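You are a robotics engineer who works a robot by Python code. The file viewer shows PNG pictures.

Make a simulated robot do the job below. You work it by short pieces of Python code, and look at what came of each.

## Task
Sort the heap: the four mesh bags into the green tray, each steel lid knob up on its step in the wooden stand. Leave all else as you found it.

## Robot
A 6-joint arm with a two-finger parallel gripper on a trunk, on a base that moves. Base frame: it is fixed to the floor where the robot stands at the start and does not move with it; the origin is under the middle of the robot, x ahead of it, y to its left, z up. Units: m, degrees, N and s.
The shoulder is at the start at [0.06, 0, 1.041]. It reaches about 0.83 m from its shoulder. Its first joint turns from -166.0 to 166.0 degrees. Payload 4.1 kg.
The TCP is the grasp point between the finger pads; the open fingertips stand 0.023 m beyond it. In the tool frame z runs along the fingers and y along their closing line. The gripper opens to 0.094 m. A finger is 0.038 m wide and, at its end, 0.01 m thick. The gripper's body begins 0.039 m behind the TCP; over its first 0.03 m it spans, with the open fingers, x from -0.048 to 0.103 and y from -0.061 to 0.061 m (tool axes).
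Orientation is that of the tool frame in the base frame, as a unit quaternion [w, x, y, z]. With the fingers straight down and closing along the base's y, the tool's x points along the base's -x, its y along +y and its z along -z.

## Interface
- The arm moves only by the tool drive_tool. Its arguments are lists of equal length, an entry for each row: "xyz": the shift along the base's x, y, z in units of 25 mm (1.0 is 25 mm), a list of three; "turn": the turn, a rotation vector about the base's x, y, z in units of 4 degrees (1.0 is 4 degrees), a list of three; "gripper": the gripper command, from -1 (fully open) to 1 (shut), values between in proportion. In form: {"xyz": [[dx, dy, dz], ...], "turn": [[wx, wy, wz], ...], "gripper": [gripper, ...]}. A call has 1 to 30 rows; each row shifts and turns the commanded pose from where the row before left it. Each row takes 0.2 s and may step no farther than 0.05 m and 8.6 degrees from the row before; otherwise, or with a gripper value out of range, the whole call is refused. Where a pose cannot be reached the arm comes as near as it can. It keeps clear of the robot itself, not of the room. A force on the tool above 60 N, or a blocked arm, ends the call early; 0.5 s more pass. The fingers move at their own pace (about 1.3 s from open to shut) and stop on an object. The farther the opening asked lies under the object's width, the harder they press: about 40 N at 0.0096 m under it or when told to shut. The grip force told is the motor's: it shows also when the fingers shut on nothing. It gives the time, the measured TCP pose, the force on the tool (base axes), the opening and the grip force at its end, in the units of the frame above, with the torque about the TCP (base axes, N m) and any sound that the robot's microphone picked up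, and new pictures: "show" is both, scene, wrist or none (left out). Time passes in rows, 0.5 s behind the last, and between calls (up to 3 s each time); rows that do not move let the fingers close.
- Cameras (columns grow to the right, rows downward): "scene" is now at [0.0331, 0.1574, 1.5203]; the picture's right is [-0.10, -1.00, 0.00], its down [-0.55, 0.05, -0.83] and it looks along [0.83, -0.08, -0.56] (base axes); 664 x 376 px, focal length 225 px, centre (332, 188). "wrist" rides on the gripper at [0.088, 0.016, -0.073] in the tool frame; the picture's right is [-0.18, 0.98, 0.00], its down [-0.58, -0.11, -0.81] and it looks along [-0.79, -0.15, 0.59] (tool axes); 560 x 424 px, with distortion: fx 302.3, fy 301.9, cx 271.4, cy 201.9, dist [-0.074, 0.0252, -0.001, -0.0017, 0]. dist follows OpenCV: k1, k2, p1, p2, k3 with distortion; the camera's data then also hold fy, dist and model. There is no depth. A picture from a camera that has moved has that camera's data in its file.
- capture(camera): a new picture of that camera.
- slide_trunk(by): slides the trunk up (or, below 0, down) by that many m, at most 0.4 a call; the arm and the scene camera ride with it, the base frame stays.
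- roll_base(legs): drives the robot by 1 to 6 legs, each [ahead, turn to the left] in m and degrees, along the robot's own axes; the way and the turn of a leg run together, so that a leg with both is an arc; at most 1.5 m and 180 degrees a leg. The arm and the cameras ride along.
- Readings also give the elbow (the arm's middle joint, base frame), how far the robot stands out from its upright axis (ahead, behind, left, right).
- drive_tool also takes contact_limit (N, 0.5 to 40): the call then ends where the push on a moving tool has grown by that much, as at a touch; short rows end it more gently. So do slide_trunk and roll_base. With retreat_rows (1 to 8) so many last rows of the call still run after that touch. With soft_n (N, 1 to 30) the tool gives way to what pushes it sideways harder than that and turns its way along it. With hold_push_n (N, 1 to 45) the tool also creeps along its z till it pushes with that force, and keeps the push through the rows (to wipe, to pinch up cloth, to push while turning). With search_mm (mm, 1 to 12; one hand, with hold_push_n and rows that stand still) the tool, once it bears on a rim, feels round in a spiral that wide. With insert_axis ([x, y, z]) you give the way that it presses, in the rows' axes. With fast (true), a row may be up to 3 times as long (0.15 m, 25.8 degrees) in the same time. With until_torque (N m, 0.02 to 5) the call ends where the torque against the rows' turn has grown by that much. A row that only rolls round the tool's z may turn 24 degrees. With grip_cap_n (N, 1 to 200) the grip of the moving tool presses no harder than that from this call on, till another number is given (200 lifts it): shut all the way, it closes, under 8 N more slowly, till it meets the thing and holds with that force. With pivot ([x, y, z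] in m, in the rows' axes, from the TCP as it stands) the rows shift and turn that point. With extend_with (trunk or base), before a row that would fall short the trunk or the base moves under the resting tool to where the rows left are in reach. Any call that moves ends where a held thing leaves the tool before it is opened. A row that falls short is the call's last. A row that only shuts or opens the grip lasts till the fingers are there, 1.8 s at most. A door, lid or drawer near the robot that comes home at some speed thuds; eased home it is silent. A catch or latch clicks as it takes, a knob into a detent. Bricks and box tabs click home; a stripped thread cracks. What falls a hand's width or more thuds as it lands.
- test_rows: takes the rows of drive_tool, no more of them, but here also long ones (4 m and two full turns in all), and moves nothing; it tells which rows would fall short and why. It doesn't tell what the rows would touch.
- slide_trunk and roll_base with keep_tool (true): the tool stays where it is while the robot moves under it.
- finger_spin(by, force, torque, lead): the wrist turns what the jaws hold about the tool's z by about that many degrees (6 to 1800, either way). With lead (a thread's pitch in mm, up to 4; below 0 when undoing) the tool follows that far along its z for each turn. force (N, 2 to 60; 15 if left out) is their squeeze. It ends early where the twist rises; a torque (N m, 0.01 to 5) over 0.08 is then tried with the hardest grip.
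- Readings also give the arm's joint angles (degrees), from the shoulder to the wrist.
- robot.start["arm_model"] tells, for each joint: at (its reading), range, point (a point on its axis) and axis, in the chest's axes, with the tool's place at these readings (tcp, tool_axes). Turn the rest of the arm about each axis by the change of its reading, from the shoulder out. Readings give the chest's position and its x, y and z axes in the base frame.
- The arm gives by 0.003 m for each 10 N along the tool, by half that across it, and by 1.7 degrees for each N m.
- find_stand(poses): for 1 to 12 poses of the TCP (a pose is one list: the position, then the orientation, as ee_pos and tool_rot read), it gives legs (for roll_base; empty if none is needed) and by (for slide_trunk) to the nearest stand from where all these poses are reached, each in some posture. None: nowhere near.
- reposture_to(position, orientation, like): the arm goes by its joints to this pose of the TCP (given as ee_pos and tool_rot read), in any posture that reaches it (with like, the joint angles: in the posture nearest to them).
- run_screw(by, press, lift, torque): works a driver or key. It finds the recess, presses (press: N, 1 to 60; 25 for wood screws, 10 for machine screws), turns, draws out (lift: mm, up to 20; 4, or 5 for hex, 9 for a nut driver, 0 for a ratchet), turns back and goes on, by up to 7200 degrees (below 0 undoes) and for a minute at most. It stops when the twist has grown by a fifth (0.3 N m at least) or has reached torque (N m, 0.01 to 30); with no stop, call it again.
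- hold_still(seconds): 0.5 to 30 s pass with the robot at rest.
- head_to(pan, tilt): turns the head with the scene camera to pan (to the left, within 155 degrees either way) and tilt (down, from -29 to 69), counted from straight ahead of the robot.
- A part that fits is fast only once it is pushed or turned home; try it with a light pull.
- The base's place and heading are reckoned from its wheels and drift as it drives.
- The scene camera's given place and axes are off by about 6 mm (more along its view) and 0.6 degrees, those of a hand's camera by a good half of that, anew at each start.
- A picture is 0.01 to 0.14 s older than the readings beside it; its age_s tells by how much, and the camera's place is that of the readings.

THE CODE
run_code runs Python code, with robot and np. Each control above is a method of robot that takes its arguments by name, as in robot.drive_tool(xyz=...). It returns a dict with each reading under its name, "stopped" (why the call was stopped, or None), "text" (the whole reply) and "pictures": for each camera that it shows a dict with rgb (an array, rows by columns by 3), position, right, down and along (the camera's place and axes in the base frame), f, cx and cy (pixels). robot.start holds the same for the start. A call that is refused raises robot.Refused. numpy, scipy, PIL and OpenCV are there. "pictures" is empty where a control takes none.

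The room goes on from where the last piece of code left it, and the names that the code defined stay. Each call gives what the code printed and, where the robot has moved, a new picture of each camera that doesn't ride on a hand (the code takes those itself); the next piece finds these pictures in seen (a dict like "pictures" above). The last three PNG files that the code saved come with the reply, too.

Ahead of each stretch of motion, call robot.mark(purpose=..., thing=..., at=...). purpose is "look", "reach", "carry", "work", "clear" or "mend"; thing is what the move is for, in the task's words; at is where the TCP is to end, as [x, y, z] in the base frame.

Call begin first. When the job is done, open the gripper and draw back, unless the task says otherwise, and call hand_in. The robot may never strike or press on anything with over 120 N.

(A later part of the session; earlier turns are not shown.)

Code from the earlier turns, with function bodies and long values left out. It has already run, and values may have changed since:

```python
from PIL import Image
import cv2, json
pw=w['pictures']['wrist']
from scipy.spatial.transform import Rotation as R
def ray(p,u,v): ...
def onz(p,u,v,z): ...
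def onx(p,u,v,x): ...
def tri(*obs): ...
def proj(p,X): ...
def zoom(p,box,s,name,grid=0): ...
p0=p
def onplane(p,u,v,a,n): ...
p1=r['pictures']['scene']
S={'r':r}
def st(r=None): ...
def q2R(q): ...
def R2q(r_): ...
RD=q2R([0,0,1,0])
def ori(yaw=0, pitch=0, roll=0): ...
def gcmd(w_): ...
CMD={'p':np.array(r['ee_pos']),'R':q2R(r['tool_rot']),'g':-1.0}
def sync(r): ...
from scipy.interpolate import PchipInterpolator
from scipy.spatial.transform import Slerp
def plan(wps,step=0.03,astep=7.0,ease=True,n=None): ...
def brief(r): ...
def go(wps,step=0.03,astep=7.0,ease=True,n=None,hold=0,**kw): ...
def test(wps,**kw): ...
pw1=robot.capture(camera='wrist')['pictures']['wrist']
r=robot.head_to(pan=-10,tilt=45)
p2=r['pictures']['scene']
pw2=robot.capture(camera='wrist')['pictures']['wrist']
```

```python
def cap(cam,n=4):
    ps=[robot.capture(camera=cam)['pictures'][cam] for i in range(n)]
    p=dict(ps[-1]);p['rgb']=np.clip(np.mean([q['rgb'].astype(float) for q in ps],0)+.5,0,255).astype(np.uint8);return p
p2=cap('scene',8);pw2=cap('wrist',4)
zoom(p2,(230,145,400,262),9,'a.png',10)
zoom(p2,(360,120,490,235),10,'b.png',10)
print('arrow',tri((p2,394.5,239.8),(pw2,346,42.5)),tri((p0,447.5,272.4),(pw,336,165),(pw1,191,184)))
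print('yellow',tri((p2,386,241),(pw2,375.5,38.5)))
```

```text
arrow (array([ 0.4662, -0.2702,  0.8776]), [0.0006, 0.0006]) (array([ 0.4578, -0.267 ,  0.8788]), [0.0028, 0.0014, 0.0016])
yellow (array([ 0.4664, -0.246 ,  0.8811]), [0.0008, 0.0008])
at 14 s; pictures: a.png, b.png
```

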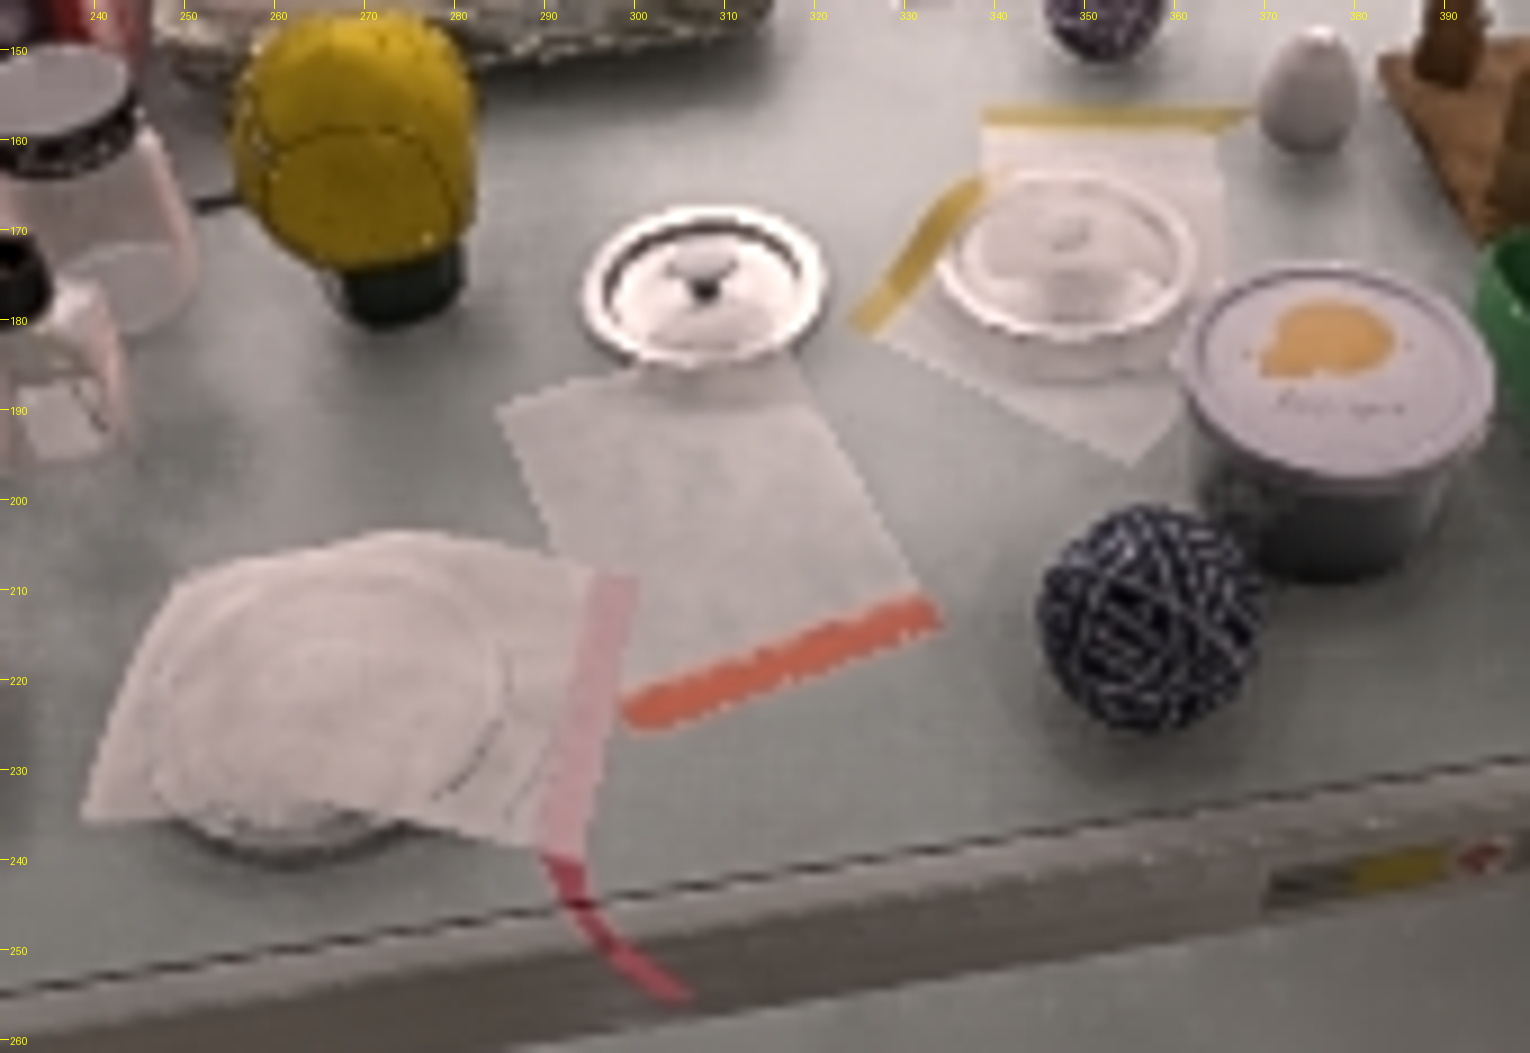

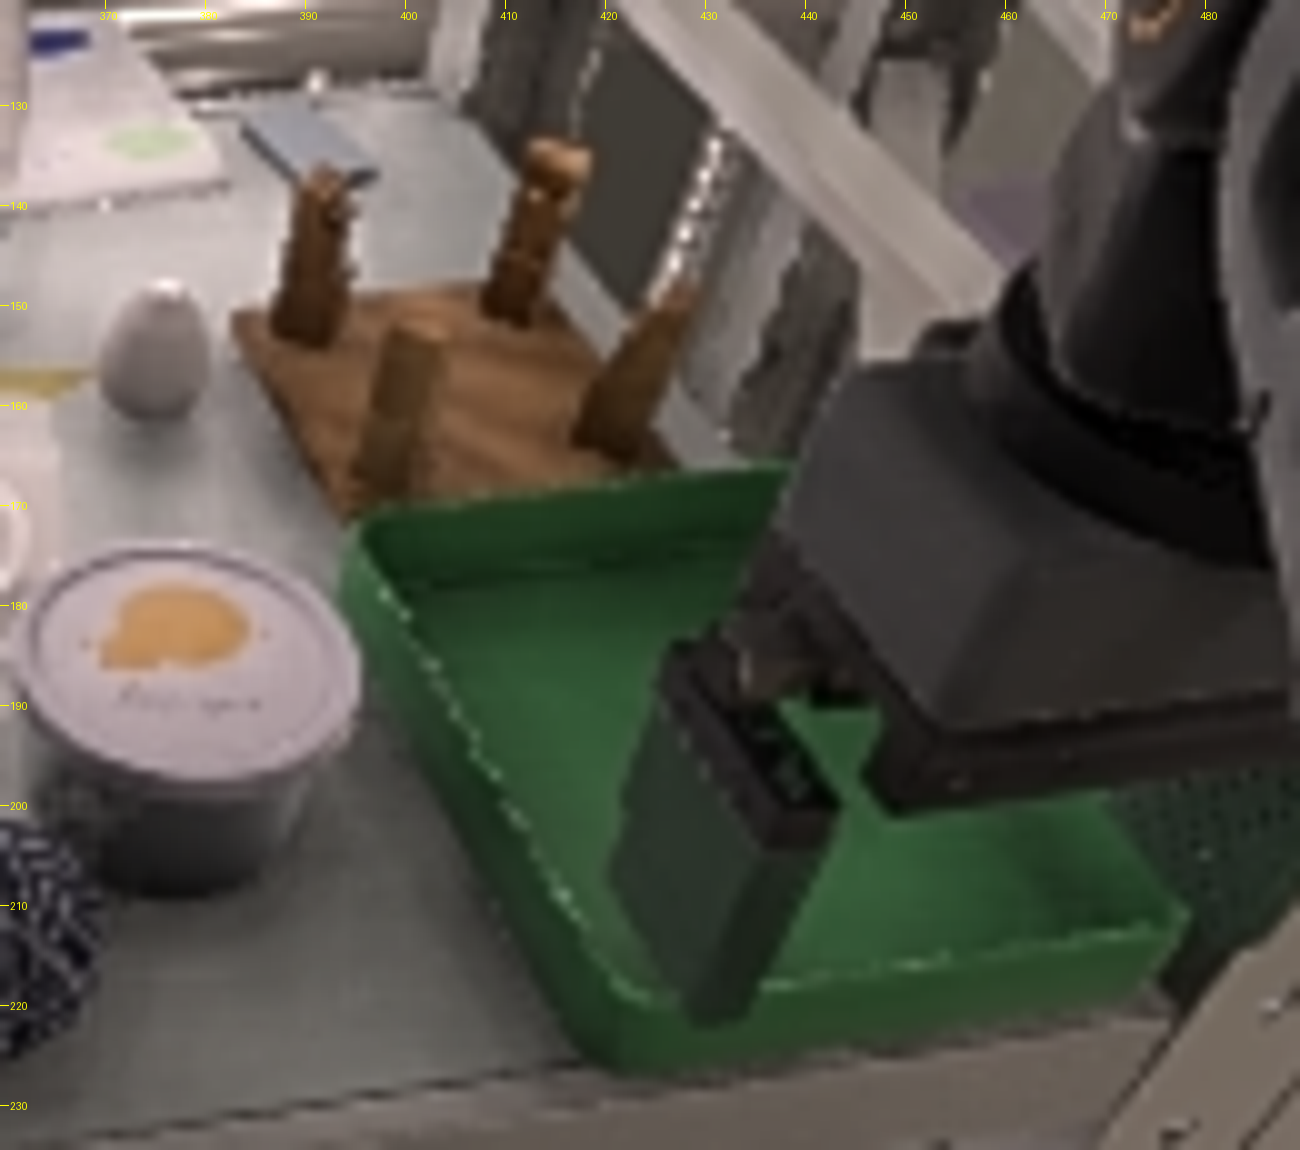

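```python
print('orange end',tri((p2,333,212.5),(pw2,498,123)))
print('tray BL top',tri((p2,395,171.5),(pw2,301,222)))
print('tray FL top',tri((p2,422,219),(pw2,278,105)))
print('tub centre',tri((p2,377,182.5),(pw2,375,205)))
Z=0.905
for n,(u,v) in dict(pinkA=(238.5,235.5),pinkB=(249,209),pinkC=(300,208.5),pinkD=(293,239),orA=(284.5,190),orB=(317.5,184),orC=(334,213),orD=(300,226),y1A=(338.5,156.5),y1B=(369,157),y2A=(324,180.5),y2B=(337,164),y2C=(355,196)).items():
    print(n,onz(p2,u,v,Z))
def topdown(p,z,x0,x1,y0,y1,res=0.0005,name=None,grid=0.05):
    xs=np.arange(x1,x0,-res);ys=np.arange(y1,y0,-res)
    X,Y=np.meshgrid(xs,ys,indexing='ij')
    P=np.stack([X.ravel(),Y.ravel(),np.full(X.size,z)],1)
    uv=proj(p,P);dep=(P-p['position'])@p['along']
    c=P-p['position'];rr=np.hypot(c@p['right'],c@p['down'])/np.maximum(dep,1e-6)
    uv[(dep<=0)|(rr>(1.4 if 'dist' in p else 9))]=-10
    out=cv2.remap(p['rgb'],uv[:,0].reshape(X.shape).astype(np.float32),uv[:,1].reshape(X.shape).astype(np.float32),cv2.INTER_CUBIC)
    im=Image.fromarray(out)
    from PIL import ImageDraw
    d=ImageDraw.Draw(im)
    for x in np.arange(np.ceil(x0/grid)*grid,x1,grid):
        d.text((2,(x1-x)/res-5),'%.2f'%x,fill='yellow')
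        for y in np.arange(np.ceil(y0/grid)*grid,y1,grid):
            u,v=(y1-y)/res,(x1-x)/res
            d.line([(u-3,v),(u+3,v)],fill='blue');d.line([(u,v-3),(u,v+3)],fill='blue')
    for y in np.arange(np.ceil(y0/grid)*grid,y1,grid): d.text(((y1-y)/res-12,2),'%.2f'%y,fill='yellow')
    if name: im.save(name)
    return im
topdown(p2,Z,0.42,0.92,-0.56,0.2,0.0005,'a.png')
topdown(p0,Z,0.42,0.92,-0.56,0.2,0.0005,'b.png')
```

```text
orange end (array([ 0.5651, -0.1309,  0.9082]), [0.0008, 0.0008])
tray BL top (array([ 0.6549, -0.3461,  0.9339]), [0.0012, 0.0012])
tray FL top (array([ 0.4717, -0.3326,  0.939 ]), [0.0002, 0.0002])
tub centre (array([ 0.5966, -0.261 ,  0.9619]), [0.0003, 0.0003])
pinkA [0.5529 0.1133 0.905 ]
pinkB [0.6345 0.0896 0.905 ]
pinkC [ 0.6035 -0.0468  0.905 ]
pinkD [ 0.5112 -0.017   0.905 ]
orA [ 0.6852 -0.0117  0.905 ]
orB [ 0.6874 -0.112   0.905 ]
orC [ 0.5663 -0.134   0.905 ]
orD [ 0.5455 -0.0389  0.905 ]
y1A [ 0.8059 -0.2094  0.905 ]
y1B [ 0.7782 -0.3119  0.905 ]
y2A [ 0.6981 -0.1346  0.905 ]
y2B [ 0.767 -0.194  0.905]
y2C [ 0.6128 -0.2082  0.905 ]
at 14 s; pictures: a.png, b.png
```

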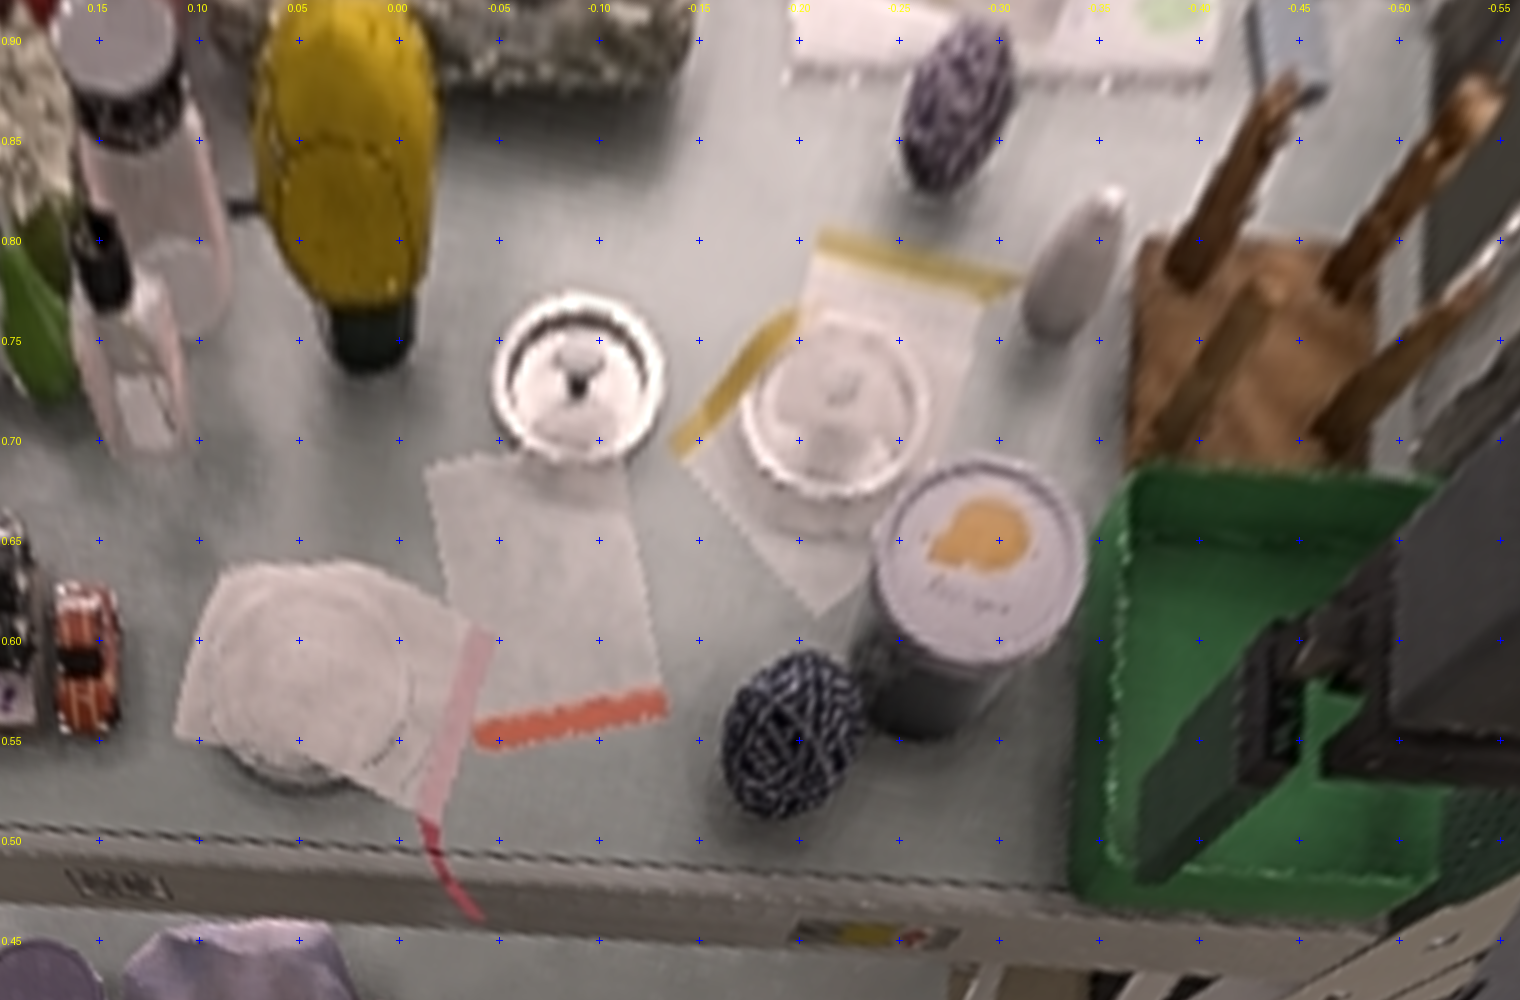

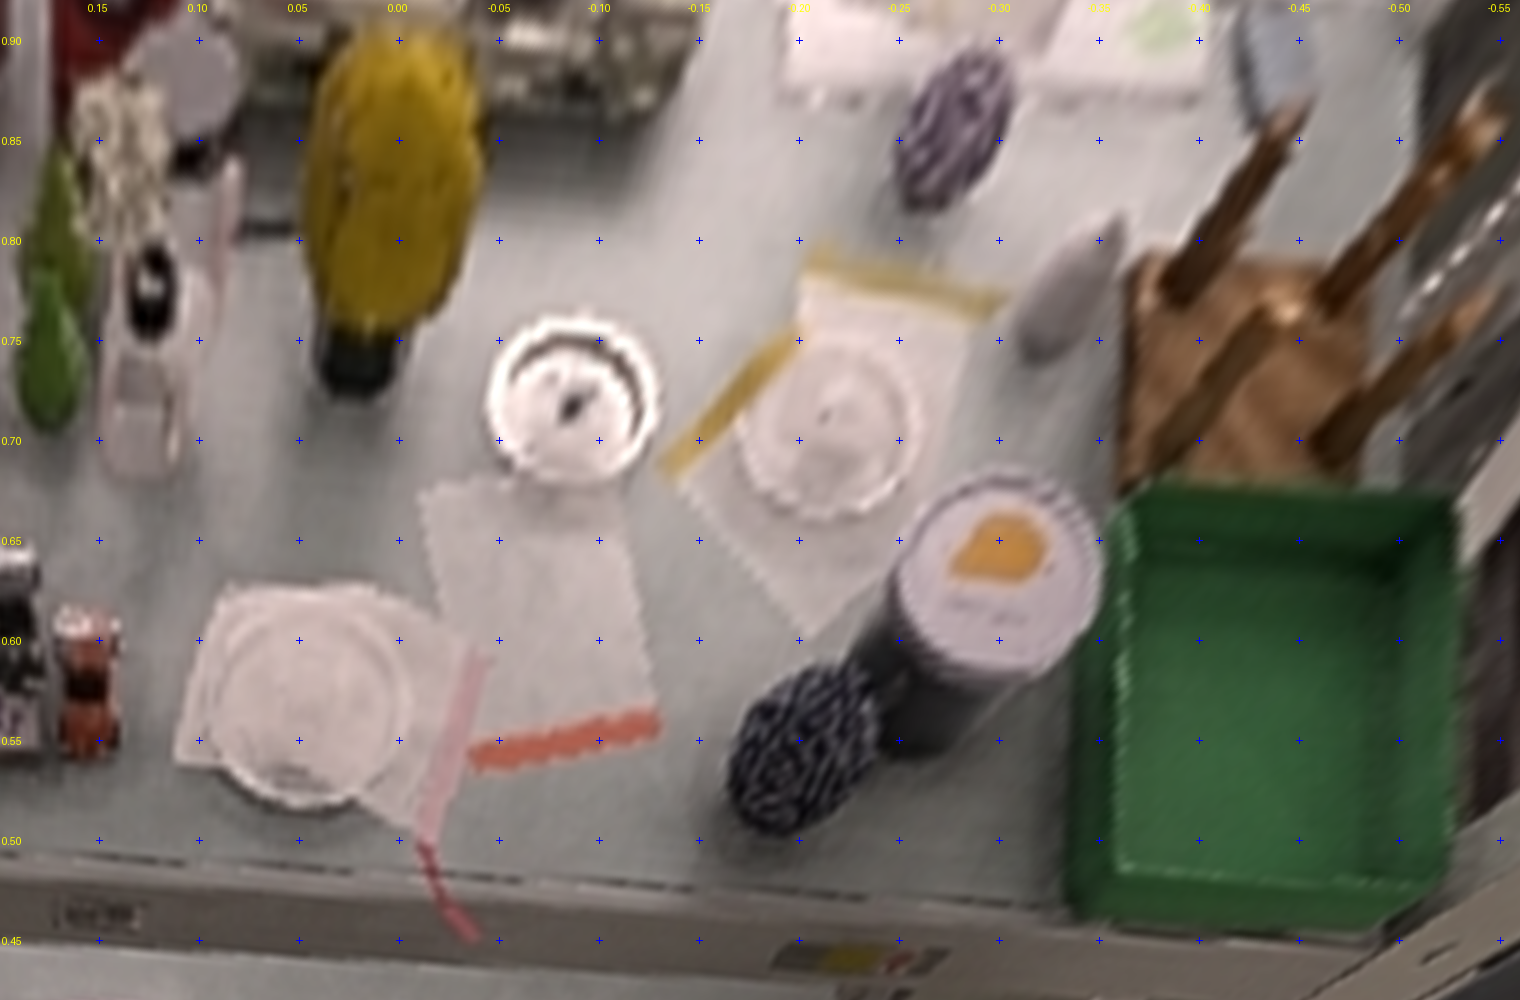

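```python
print('brace rear end',tri((p0,457.5,171),(p2,416,110)), tri((p1,335,9),(p2,416,110)))
for y in (-0.50,-0.52,-0.54):
    def ony(p,u,v,y):
        o,d=ray(p,u,v); return o+d*(y-o[1])/d[1]
    print(y,ony(p0,457.5,171,y),ony(p0,500,205,y),ony(p0,527,231,y),ony(p2,416,110,y),ony(p2,452,146,y))
print('post front', tri((p2,470,222),(pw2,108,105)))
X=test([([0.60,-0.28,1.06],ori(-8),gcmd(0.07)),([0.78,-0.25,0.96],ori(-12),gcmd(0.05)),([0.78,-0.25,0.925],),([0.72,-0.28,1.07],),([0.6,-0.41,1.07],)])
```

```text
brace rear end (array([ 0.9953, -0.5972,  0.9402]), [0.0015, 0.0015]) (array([ 1.1507, -0.7029,  0.8588]), [0.0036, 0.0036])
-0.5 [ 0.8721 -0.5     1.0133] [ 0.606  -0.5     1.0239] [ 0.4832 -0.5     1.0165] [ 0.8554 -0.5     1.0189] [ 0.6414 -0.5     1.0119]
-0.52 [ 0.8976 -0.52    0.9979] [ 0.6234 -0.52    1.0088] [ 0.4969 -0.52    1.0012] [ 0.884  -0.52    1.0031] [ 0.6607 -0.52    0.9957]
-0.54 [ 0.9231 -0.54    0.9825] [ 0.6409 -0.54    0.9937] [ 0.5105 -0.54    0.9858] [ 0.9126 -0.54    0.9873] [ 0.68   -0.54    0.9796]
post front (array([ 0.5465, -0.6262,  0.7344]), [0.0004, 0.0004])
27 rows: every row is in reach
at 14 s; pictures: scene
```

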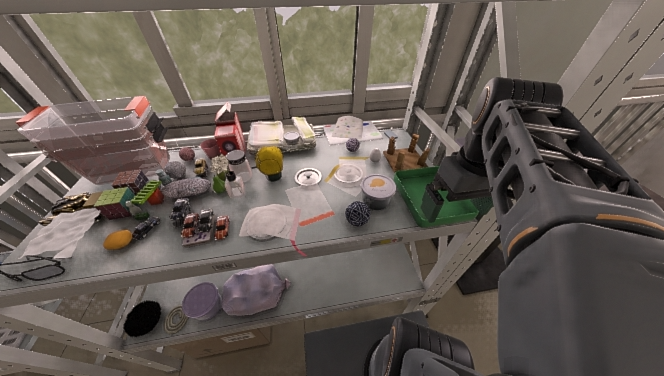

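```python
robot.mark(purpose="reach",thing="mesh bag (yellow, on the middle lid)",at=[0.78,-0.25,0.927])
r=go([([0.655,-0.25,1.04],ori(-6))],step=0.04)
pa=cap('wrist')
def wshow(p,name='w.png',s=2.5,rot=True):
    im=Image.fromarray(p['rgb']).resize((int(560*s),int(424*s)),Image.BICUBIC)
    (im.rotate(180) if rot else im).save(name)
zoom(pa,(0,0,560,280),3,'w.png',20)
```

```text
stop None | pos [0.6569, -0.2459, 1.0372] ypr [-6.2 -0.1 -0. ] F [-0.1, -0.2, -0.4] T [0.04, -0.02, 0.01] open 0.094 0.0 elbow [0.3194, -0.2071, 1.2213] chest [0.1641, -0.1896, 0.9222] J [3.4, 11.6, 0.0, 85.6, 0.1, 82.9, -0.9]
  > joints allow a turn about the tool's z of: [170.0, -170.0]
at 16 s; pictures: scene, w.png
```

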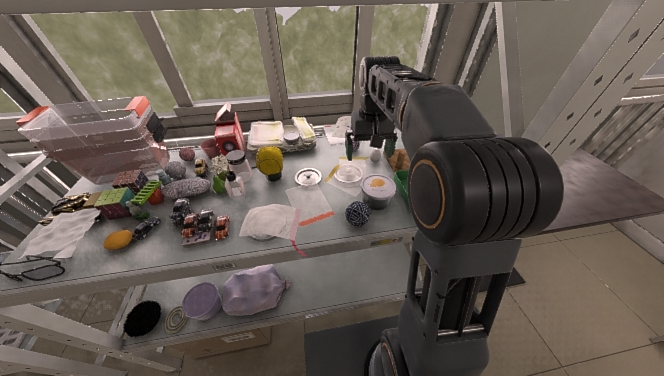

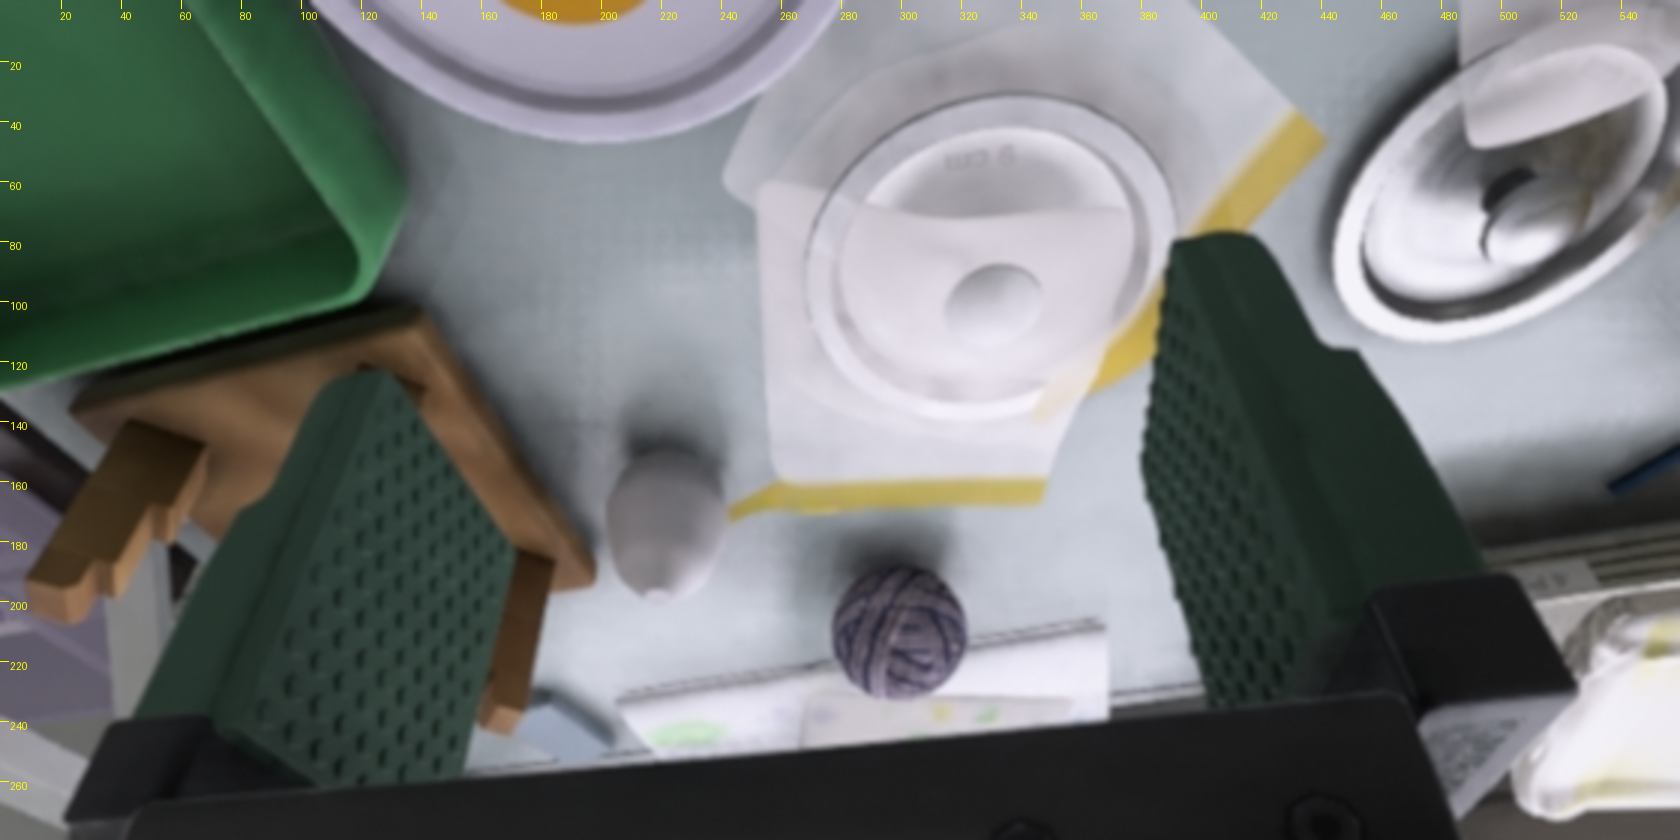

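```python
def enh(p,box,s,name,lo=120,hi=240,grid=10):
    q=dict(p);q['rgb']=np.clip((p['rgb'].astype(float)-lo)*255/(hi-lo),0,255).astype(np.uint8);zoom(q,box,s,name,grid)
pa=cap('wrist',8)
enh(pa,(225,0,455,185),6,'a.png',140,235)
zoom(pa,(430,0,560,125),8,'b.png',10)
print('y1A',tri((p2,338.6,156.5),(pa,347,167)))
print('y1 ribbon tip',tri((p2,368.5,157),(pa,242,171)))
print('y2A',tri((p2,324.5,180.5),(pa,436,41)))
print('knob mid',tri((p2,348.3,169.5),(pa,331,101)))
print('knob small',tri((p2,307.5,173.5),(pa,510,72)))
print('egg top',tri((p2,376,149),(pa,218,196)))
print('stand BL',tri((p2,382.5,151),(pa,198,193)))
topdown(pa,0.905,0.6,0.88,-0.52,-0.02,0.00035,'c.png',0.025)
```

```text
y1A (array([ 0.8113, -0.2116,  0.8999]), [0.0006, 0.0006])
y1 ribbon tip (array([ 0.7957, -0.3195,  0.8903]), [0.0013, 0.0013])
y2A (array([ 0.6991, -0.1376,  0.9012]), [0.0021, 0.0021])
knob mid (array([ 0.7112, -0.2166,  0.922 ]), [0.0006, 0.0006])
knob small (array([ 0.7276, -0.0892,  0.9159]), [0.0018, 0.0018])
egg top (array([ 0.7461, -0.3177,  0.9602]), [0.0007, 0.0007])
stand BL (array([ 0.7835, -0.3624,  0.9188]), [0.0006, 0.0006])
at 16 s; pictures: a.png, b.png, c.png
```

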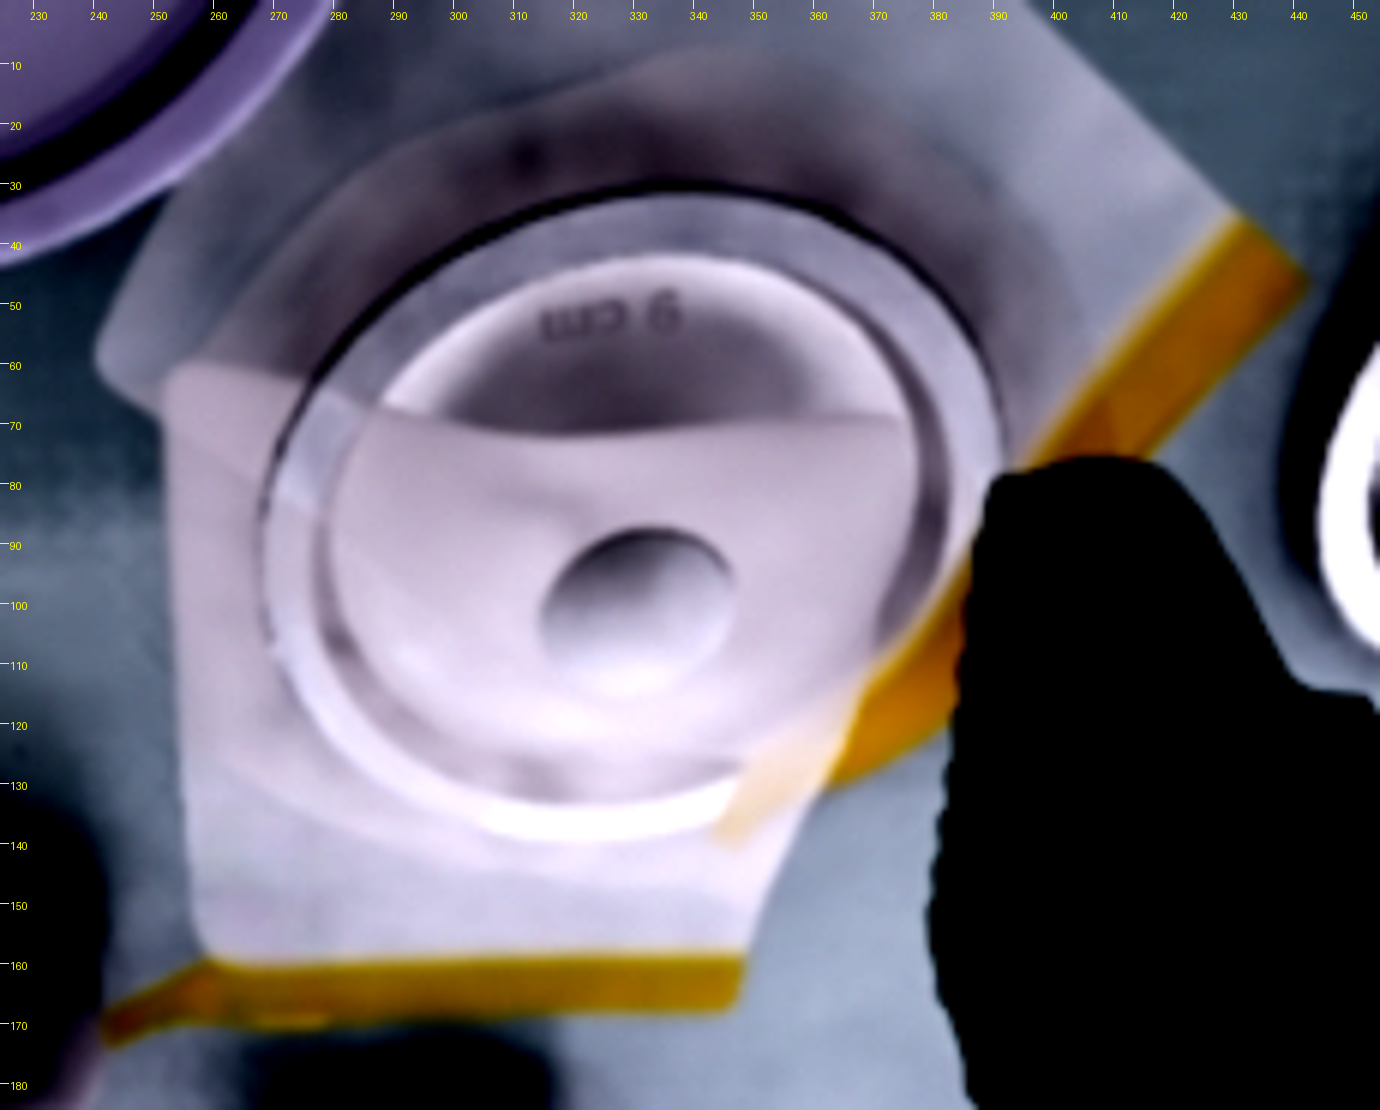

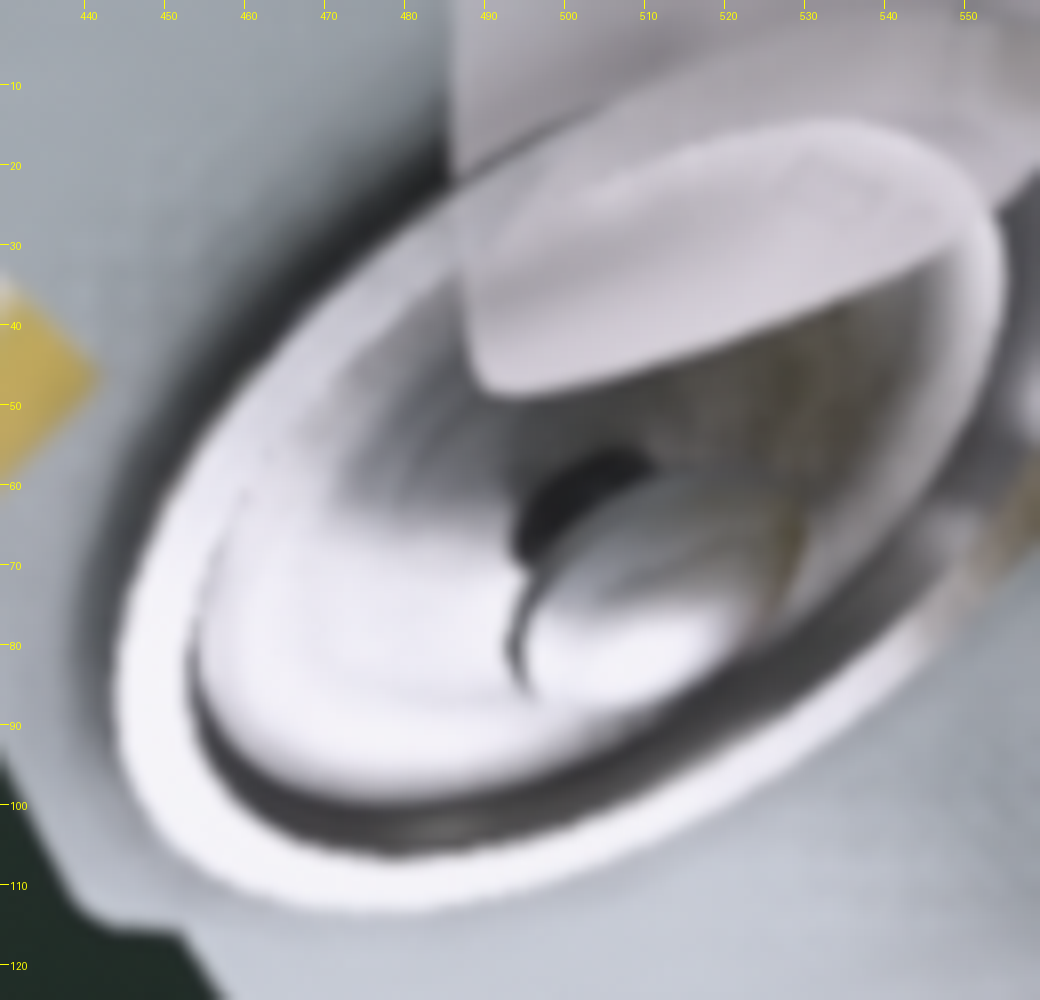

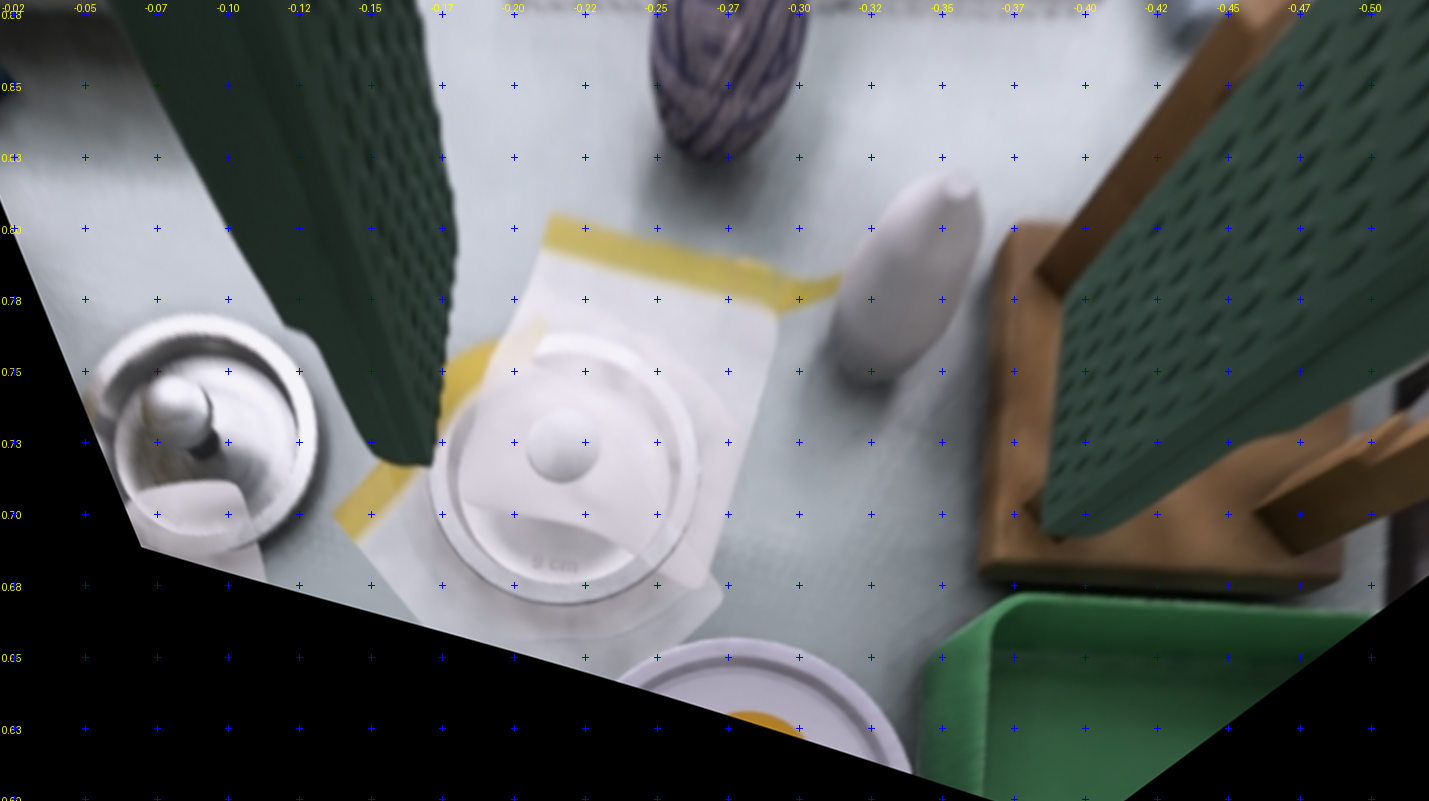

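```python
def toolpose(p):
    # tool pose from the wrist camera's data
    C=np.stack([p['right'],p['down'],p['along']],1)
    Rt=C@CT.T
    return p['position']-Rt@PT,R.from_matrix(Rt)
C0=np.stack([pw['right'],pw['down'],pw['along']],1);R0=RD.as_matrix()
CT=R0.T@C0;PT=R0.T@(pw['position']-np.array(robot.start['ee_pos']))
print(PT,toolpose(pa)[0])
r=go([([0.745,-0.251,0.995],ori(-13),gcmd(0.06)),([0.778,-0.252,0.940],ori(-16),gcmd(0.046))],step=0.025)
pb=cap('wrist');print(toolpose(pb)[0])
zoom(pb,(0,0,560,280),3,'w.png',20)
```

```text
[ 0.0869  0.0164 -0.0718] [ 0.6567 -0.2463  1.0379]
stop None | pos [0.7762, -0.2549, 0.9435] ypr [-15.6   0.1  -0.2] F [0.3, 0.5, 1.2] T [-0.01, -0.02, 0.06] open 0.0456 0.0 elbow [0.4404, -0.2196, 1.1482] chest [0.1641, -0.1896, 0.9222] J [2.8, 37.4, 0.0, 63.3, -0.1, 79.3, 9.2]
  > joints allow a turn about the tool's z of: [160.0, -180.0]
[ 0.7761 -0.2553  0.9442]
at 18 s; pictures: scene, w.png
```

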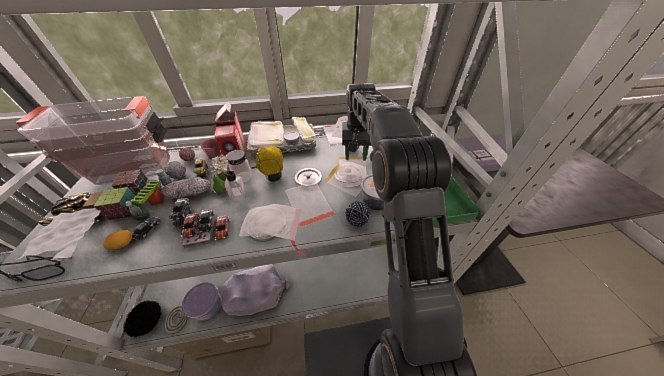

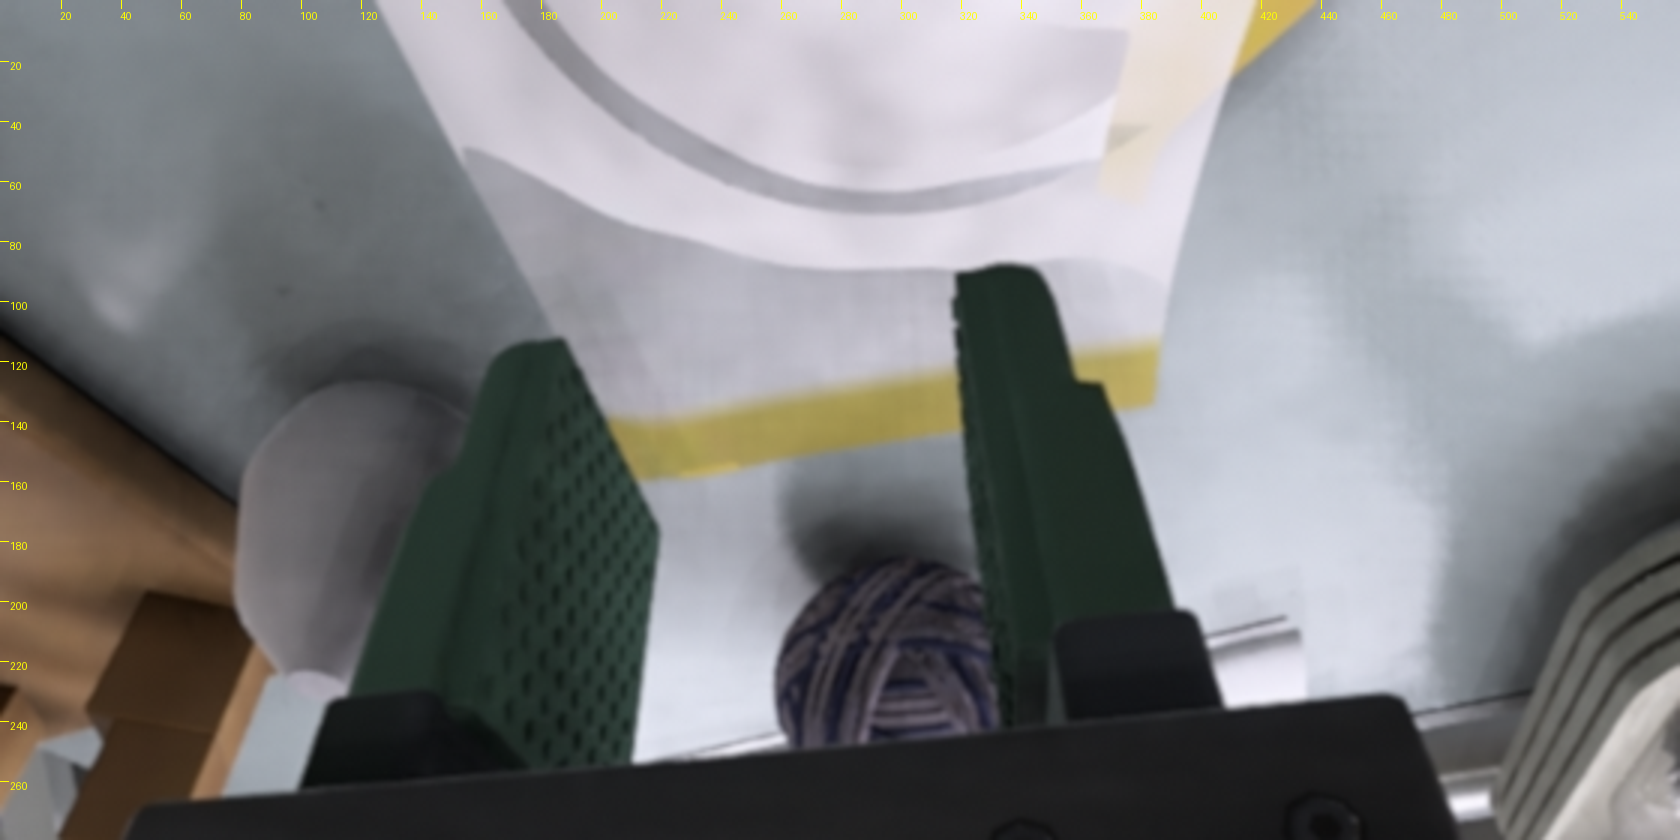

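```python
print('y1A',tri((pb,385,134),(pa,346.5,167.5)),tri((pb,385.5,113),(pa,348.5,158.5)))
print('y2 corner',tri((pb,381,68),(pa,348,141)))
print('egg top',tri((pb,103,227),(pa,218,197)))
r=go([([0.7765,-0.253,0.918],)],n=3,ease=False,contact_limit=4)
```

```text
y1A (array([ 0.8116, -0.2108,  0.8998]), [0.0015, 0.0015]) (array([ 0.798 , -0.208 ,  0.9006]), [0.0011, 0.0011])
y2 corner (array([ 0.7733, -0.2061,  0.9019]), [0.0014, 0.0014])
egg top (array([ 0.7604, -0.3259,  0.9506]), [0.0009, 0.0009])
stop stopped in row 3: the force on the tool changed by as much as was asked; the commanded pose now lies on the row's line, as far along as the tool got | pos [0.7768, -0.2543, 0.9299] ypr [-15.6   0.1  -0.2] F [1.0, 0.2, 0.7] T [-0.01, -0.01, 0.0] open 0.0456 0.1 elbow [0.4409, -0.2172, 1.1464] chest [0.1641, -0.1896, 0.9222] J [2.7, 37.9, 0.0, 64.9, -0.1, 77.2, 9.3]
  > joints allow a turn about the tool's z of: [160.0, -180.0]
  > stopped in row 3: the force on the tool changed by as much as was asked; the commanded pose now lies on the row's line, as far along as the tool got
at 20 s; pictures: scene
```

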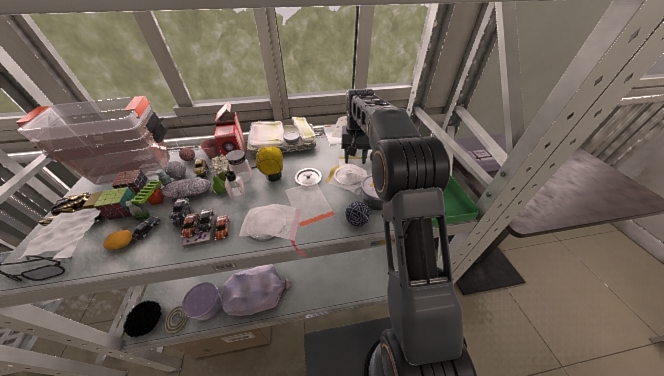

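```python
pc=cap('wrist',2)
def pinch(push=5,n=7):
    r=robot.drive_tool(xyz=[[0,0,0]]*(n+2),turn=[[0,0,0]]*(n+2),gripper=[CMD['g']]*2+[1.0]*n,hold_push_n=push);st(r);CMD['g']=1.0;sync(r);brief(r);return r
r=pinch(5,5)
pd_=cap('wrist',2)
Image.fromarray(np.vstack([pc['rgb'][:280],pd_['rgb'][:280]])).resize((1120,1120),Image.BICUBIC).save('w.png')
```

```text
stop None | pos [0.7765, -0.2541, 0.9248] ypr [-16.   -0.    0.1] F [0.6, 0.5, 4.5] T [-0.01, -0.03, 0.0] open 0.0031 39.6 elbow [0.4417, -0.2158, 1.1456] chest [0.1639, -0.1896, 0.9222] J [2.7, 37.9, 0.0, 65.7, 0.1, 76.4, 9.6]
  > mean force: [0.15, 0.02, 3.96]
  > joints allow a turn about the tool's z of: [160.0, -180.0]
at 23 s; pictures: scene, w.png
```

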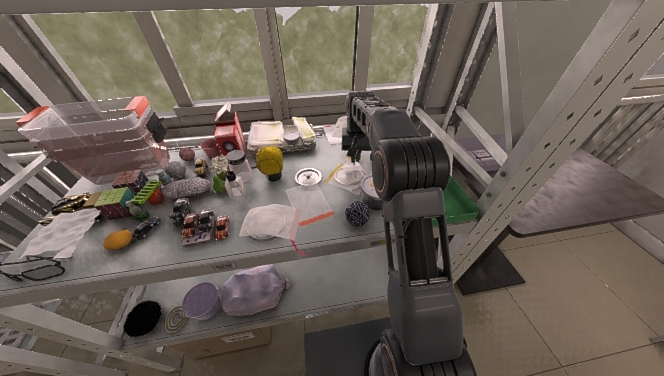

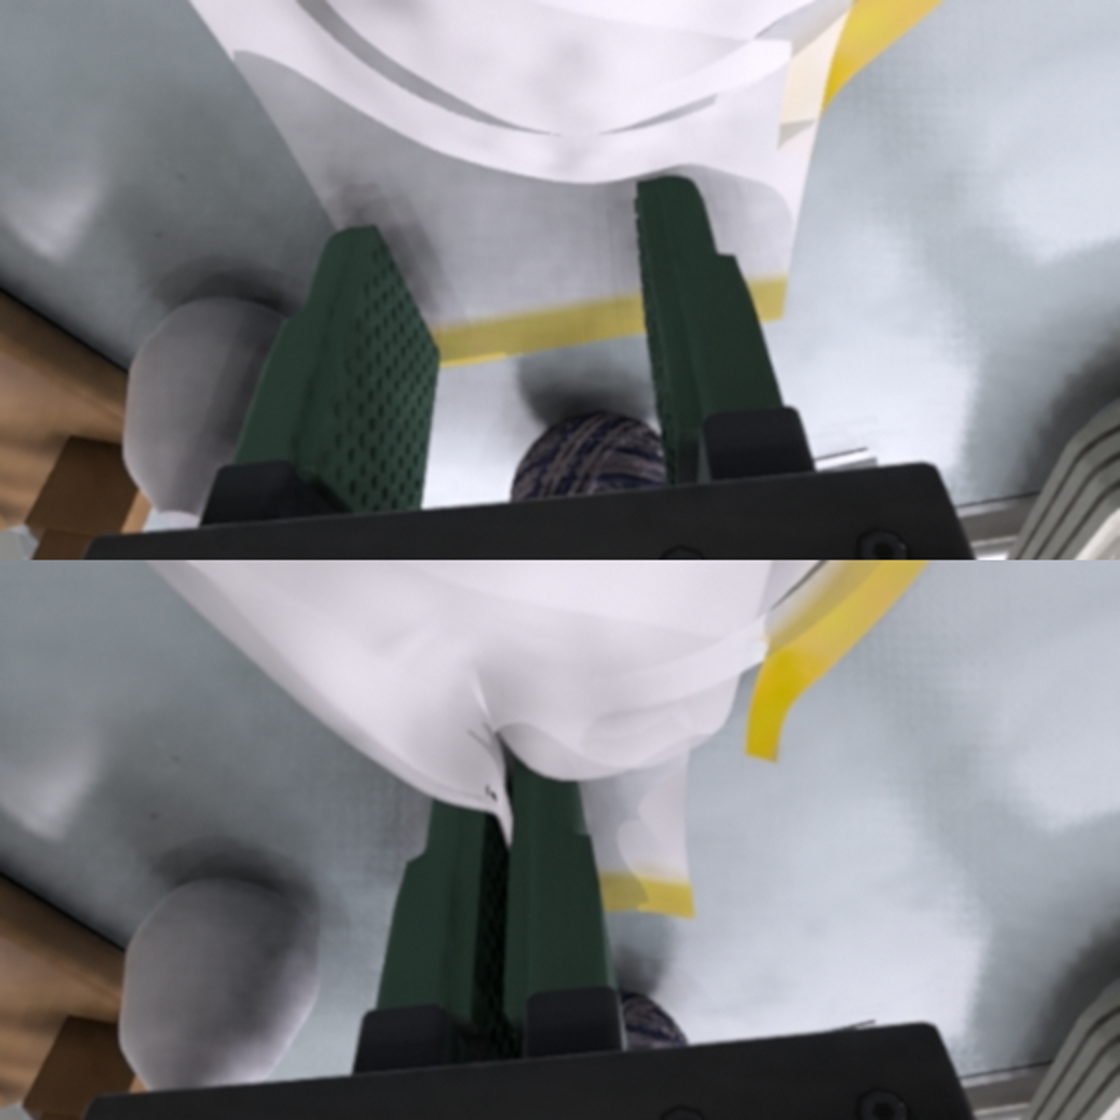

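```python
robot.mark(purpose="carry",thing="mesh bag (yellow) to the green tray",at=[0.55,-0.415,0.97])
r=go([([0.765,-0.252,0.99],),([0.715,-0.262,1.08],)],step=0.025)
pe=cap('wrist',2);zoom(pe,(0,0,560,280),2,'w.png',20)
ps=cap('scene',4);zoom(ps,(260,90,440,240),7,'a.png',10)
```

```text
stop None | pos [0.7187, -0.2635, 1.0774] ypr [-16.   -0.1   0.1] F [-0.3, 0.0, 0.0] T [0.03, -0.05, 0.0] open 0.0031 40.3 elbow [0.3893, -0.2153, 1.1871] chest [0.1641, -0.1896, 0.9222] J [4.4, 25.7, 0.0, 59.1, 0.1, 95.3, 8.0]
  > joints allow a turn about the tool's z of: [160.0, -180.0]
at 25 s; pictures: scene, w.png, a.png
```

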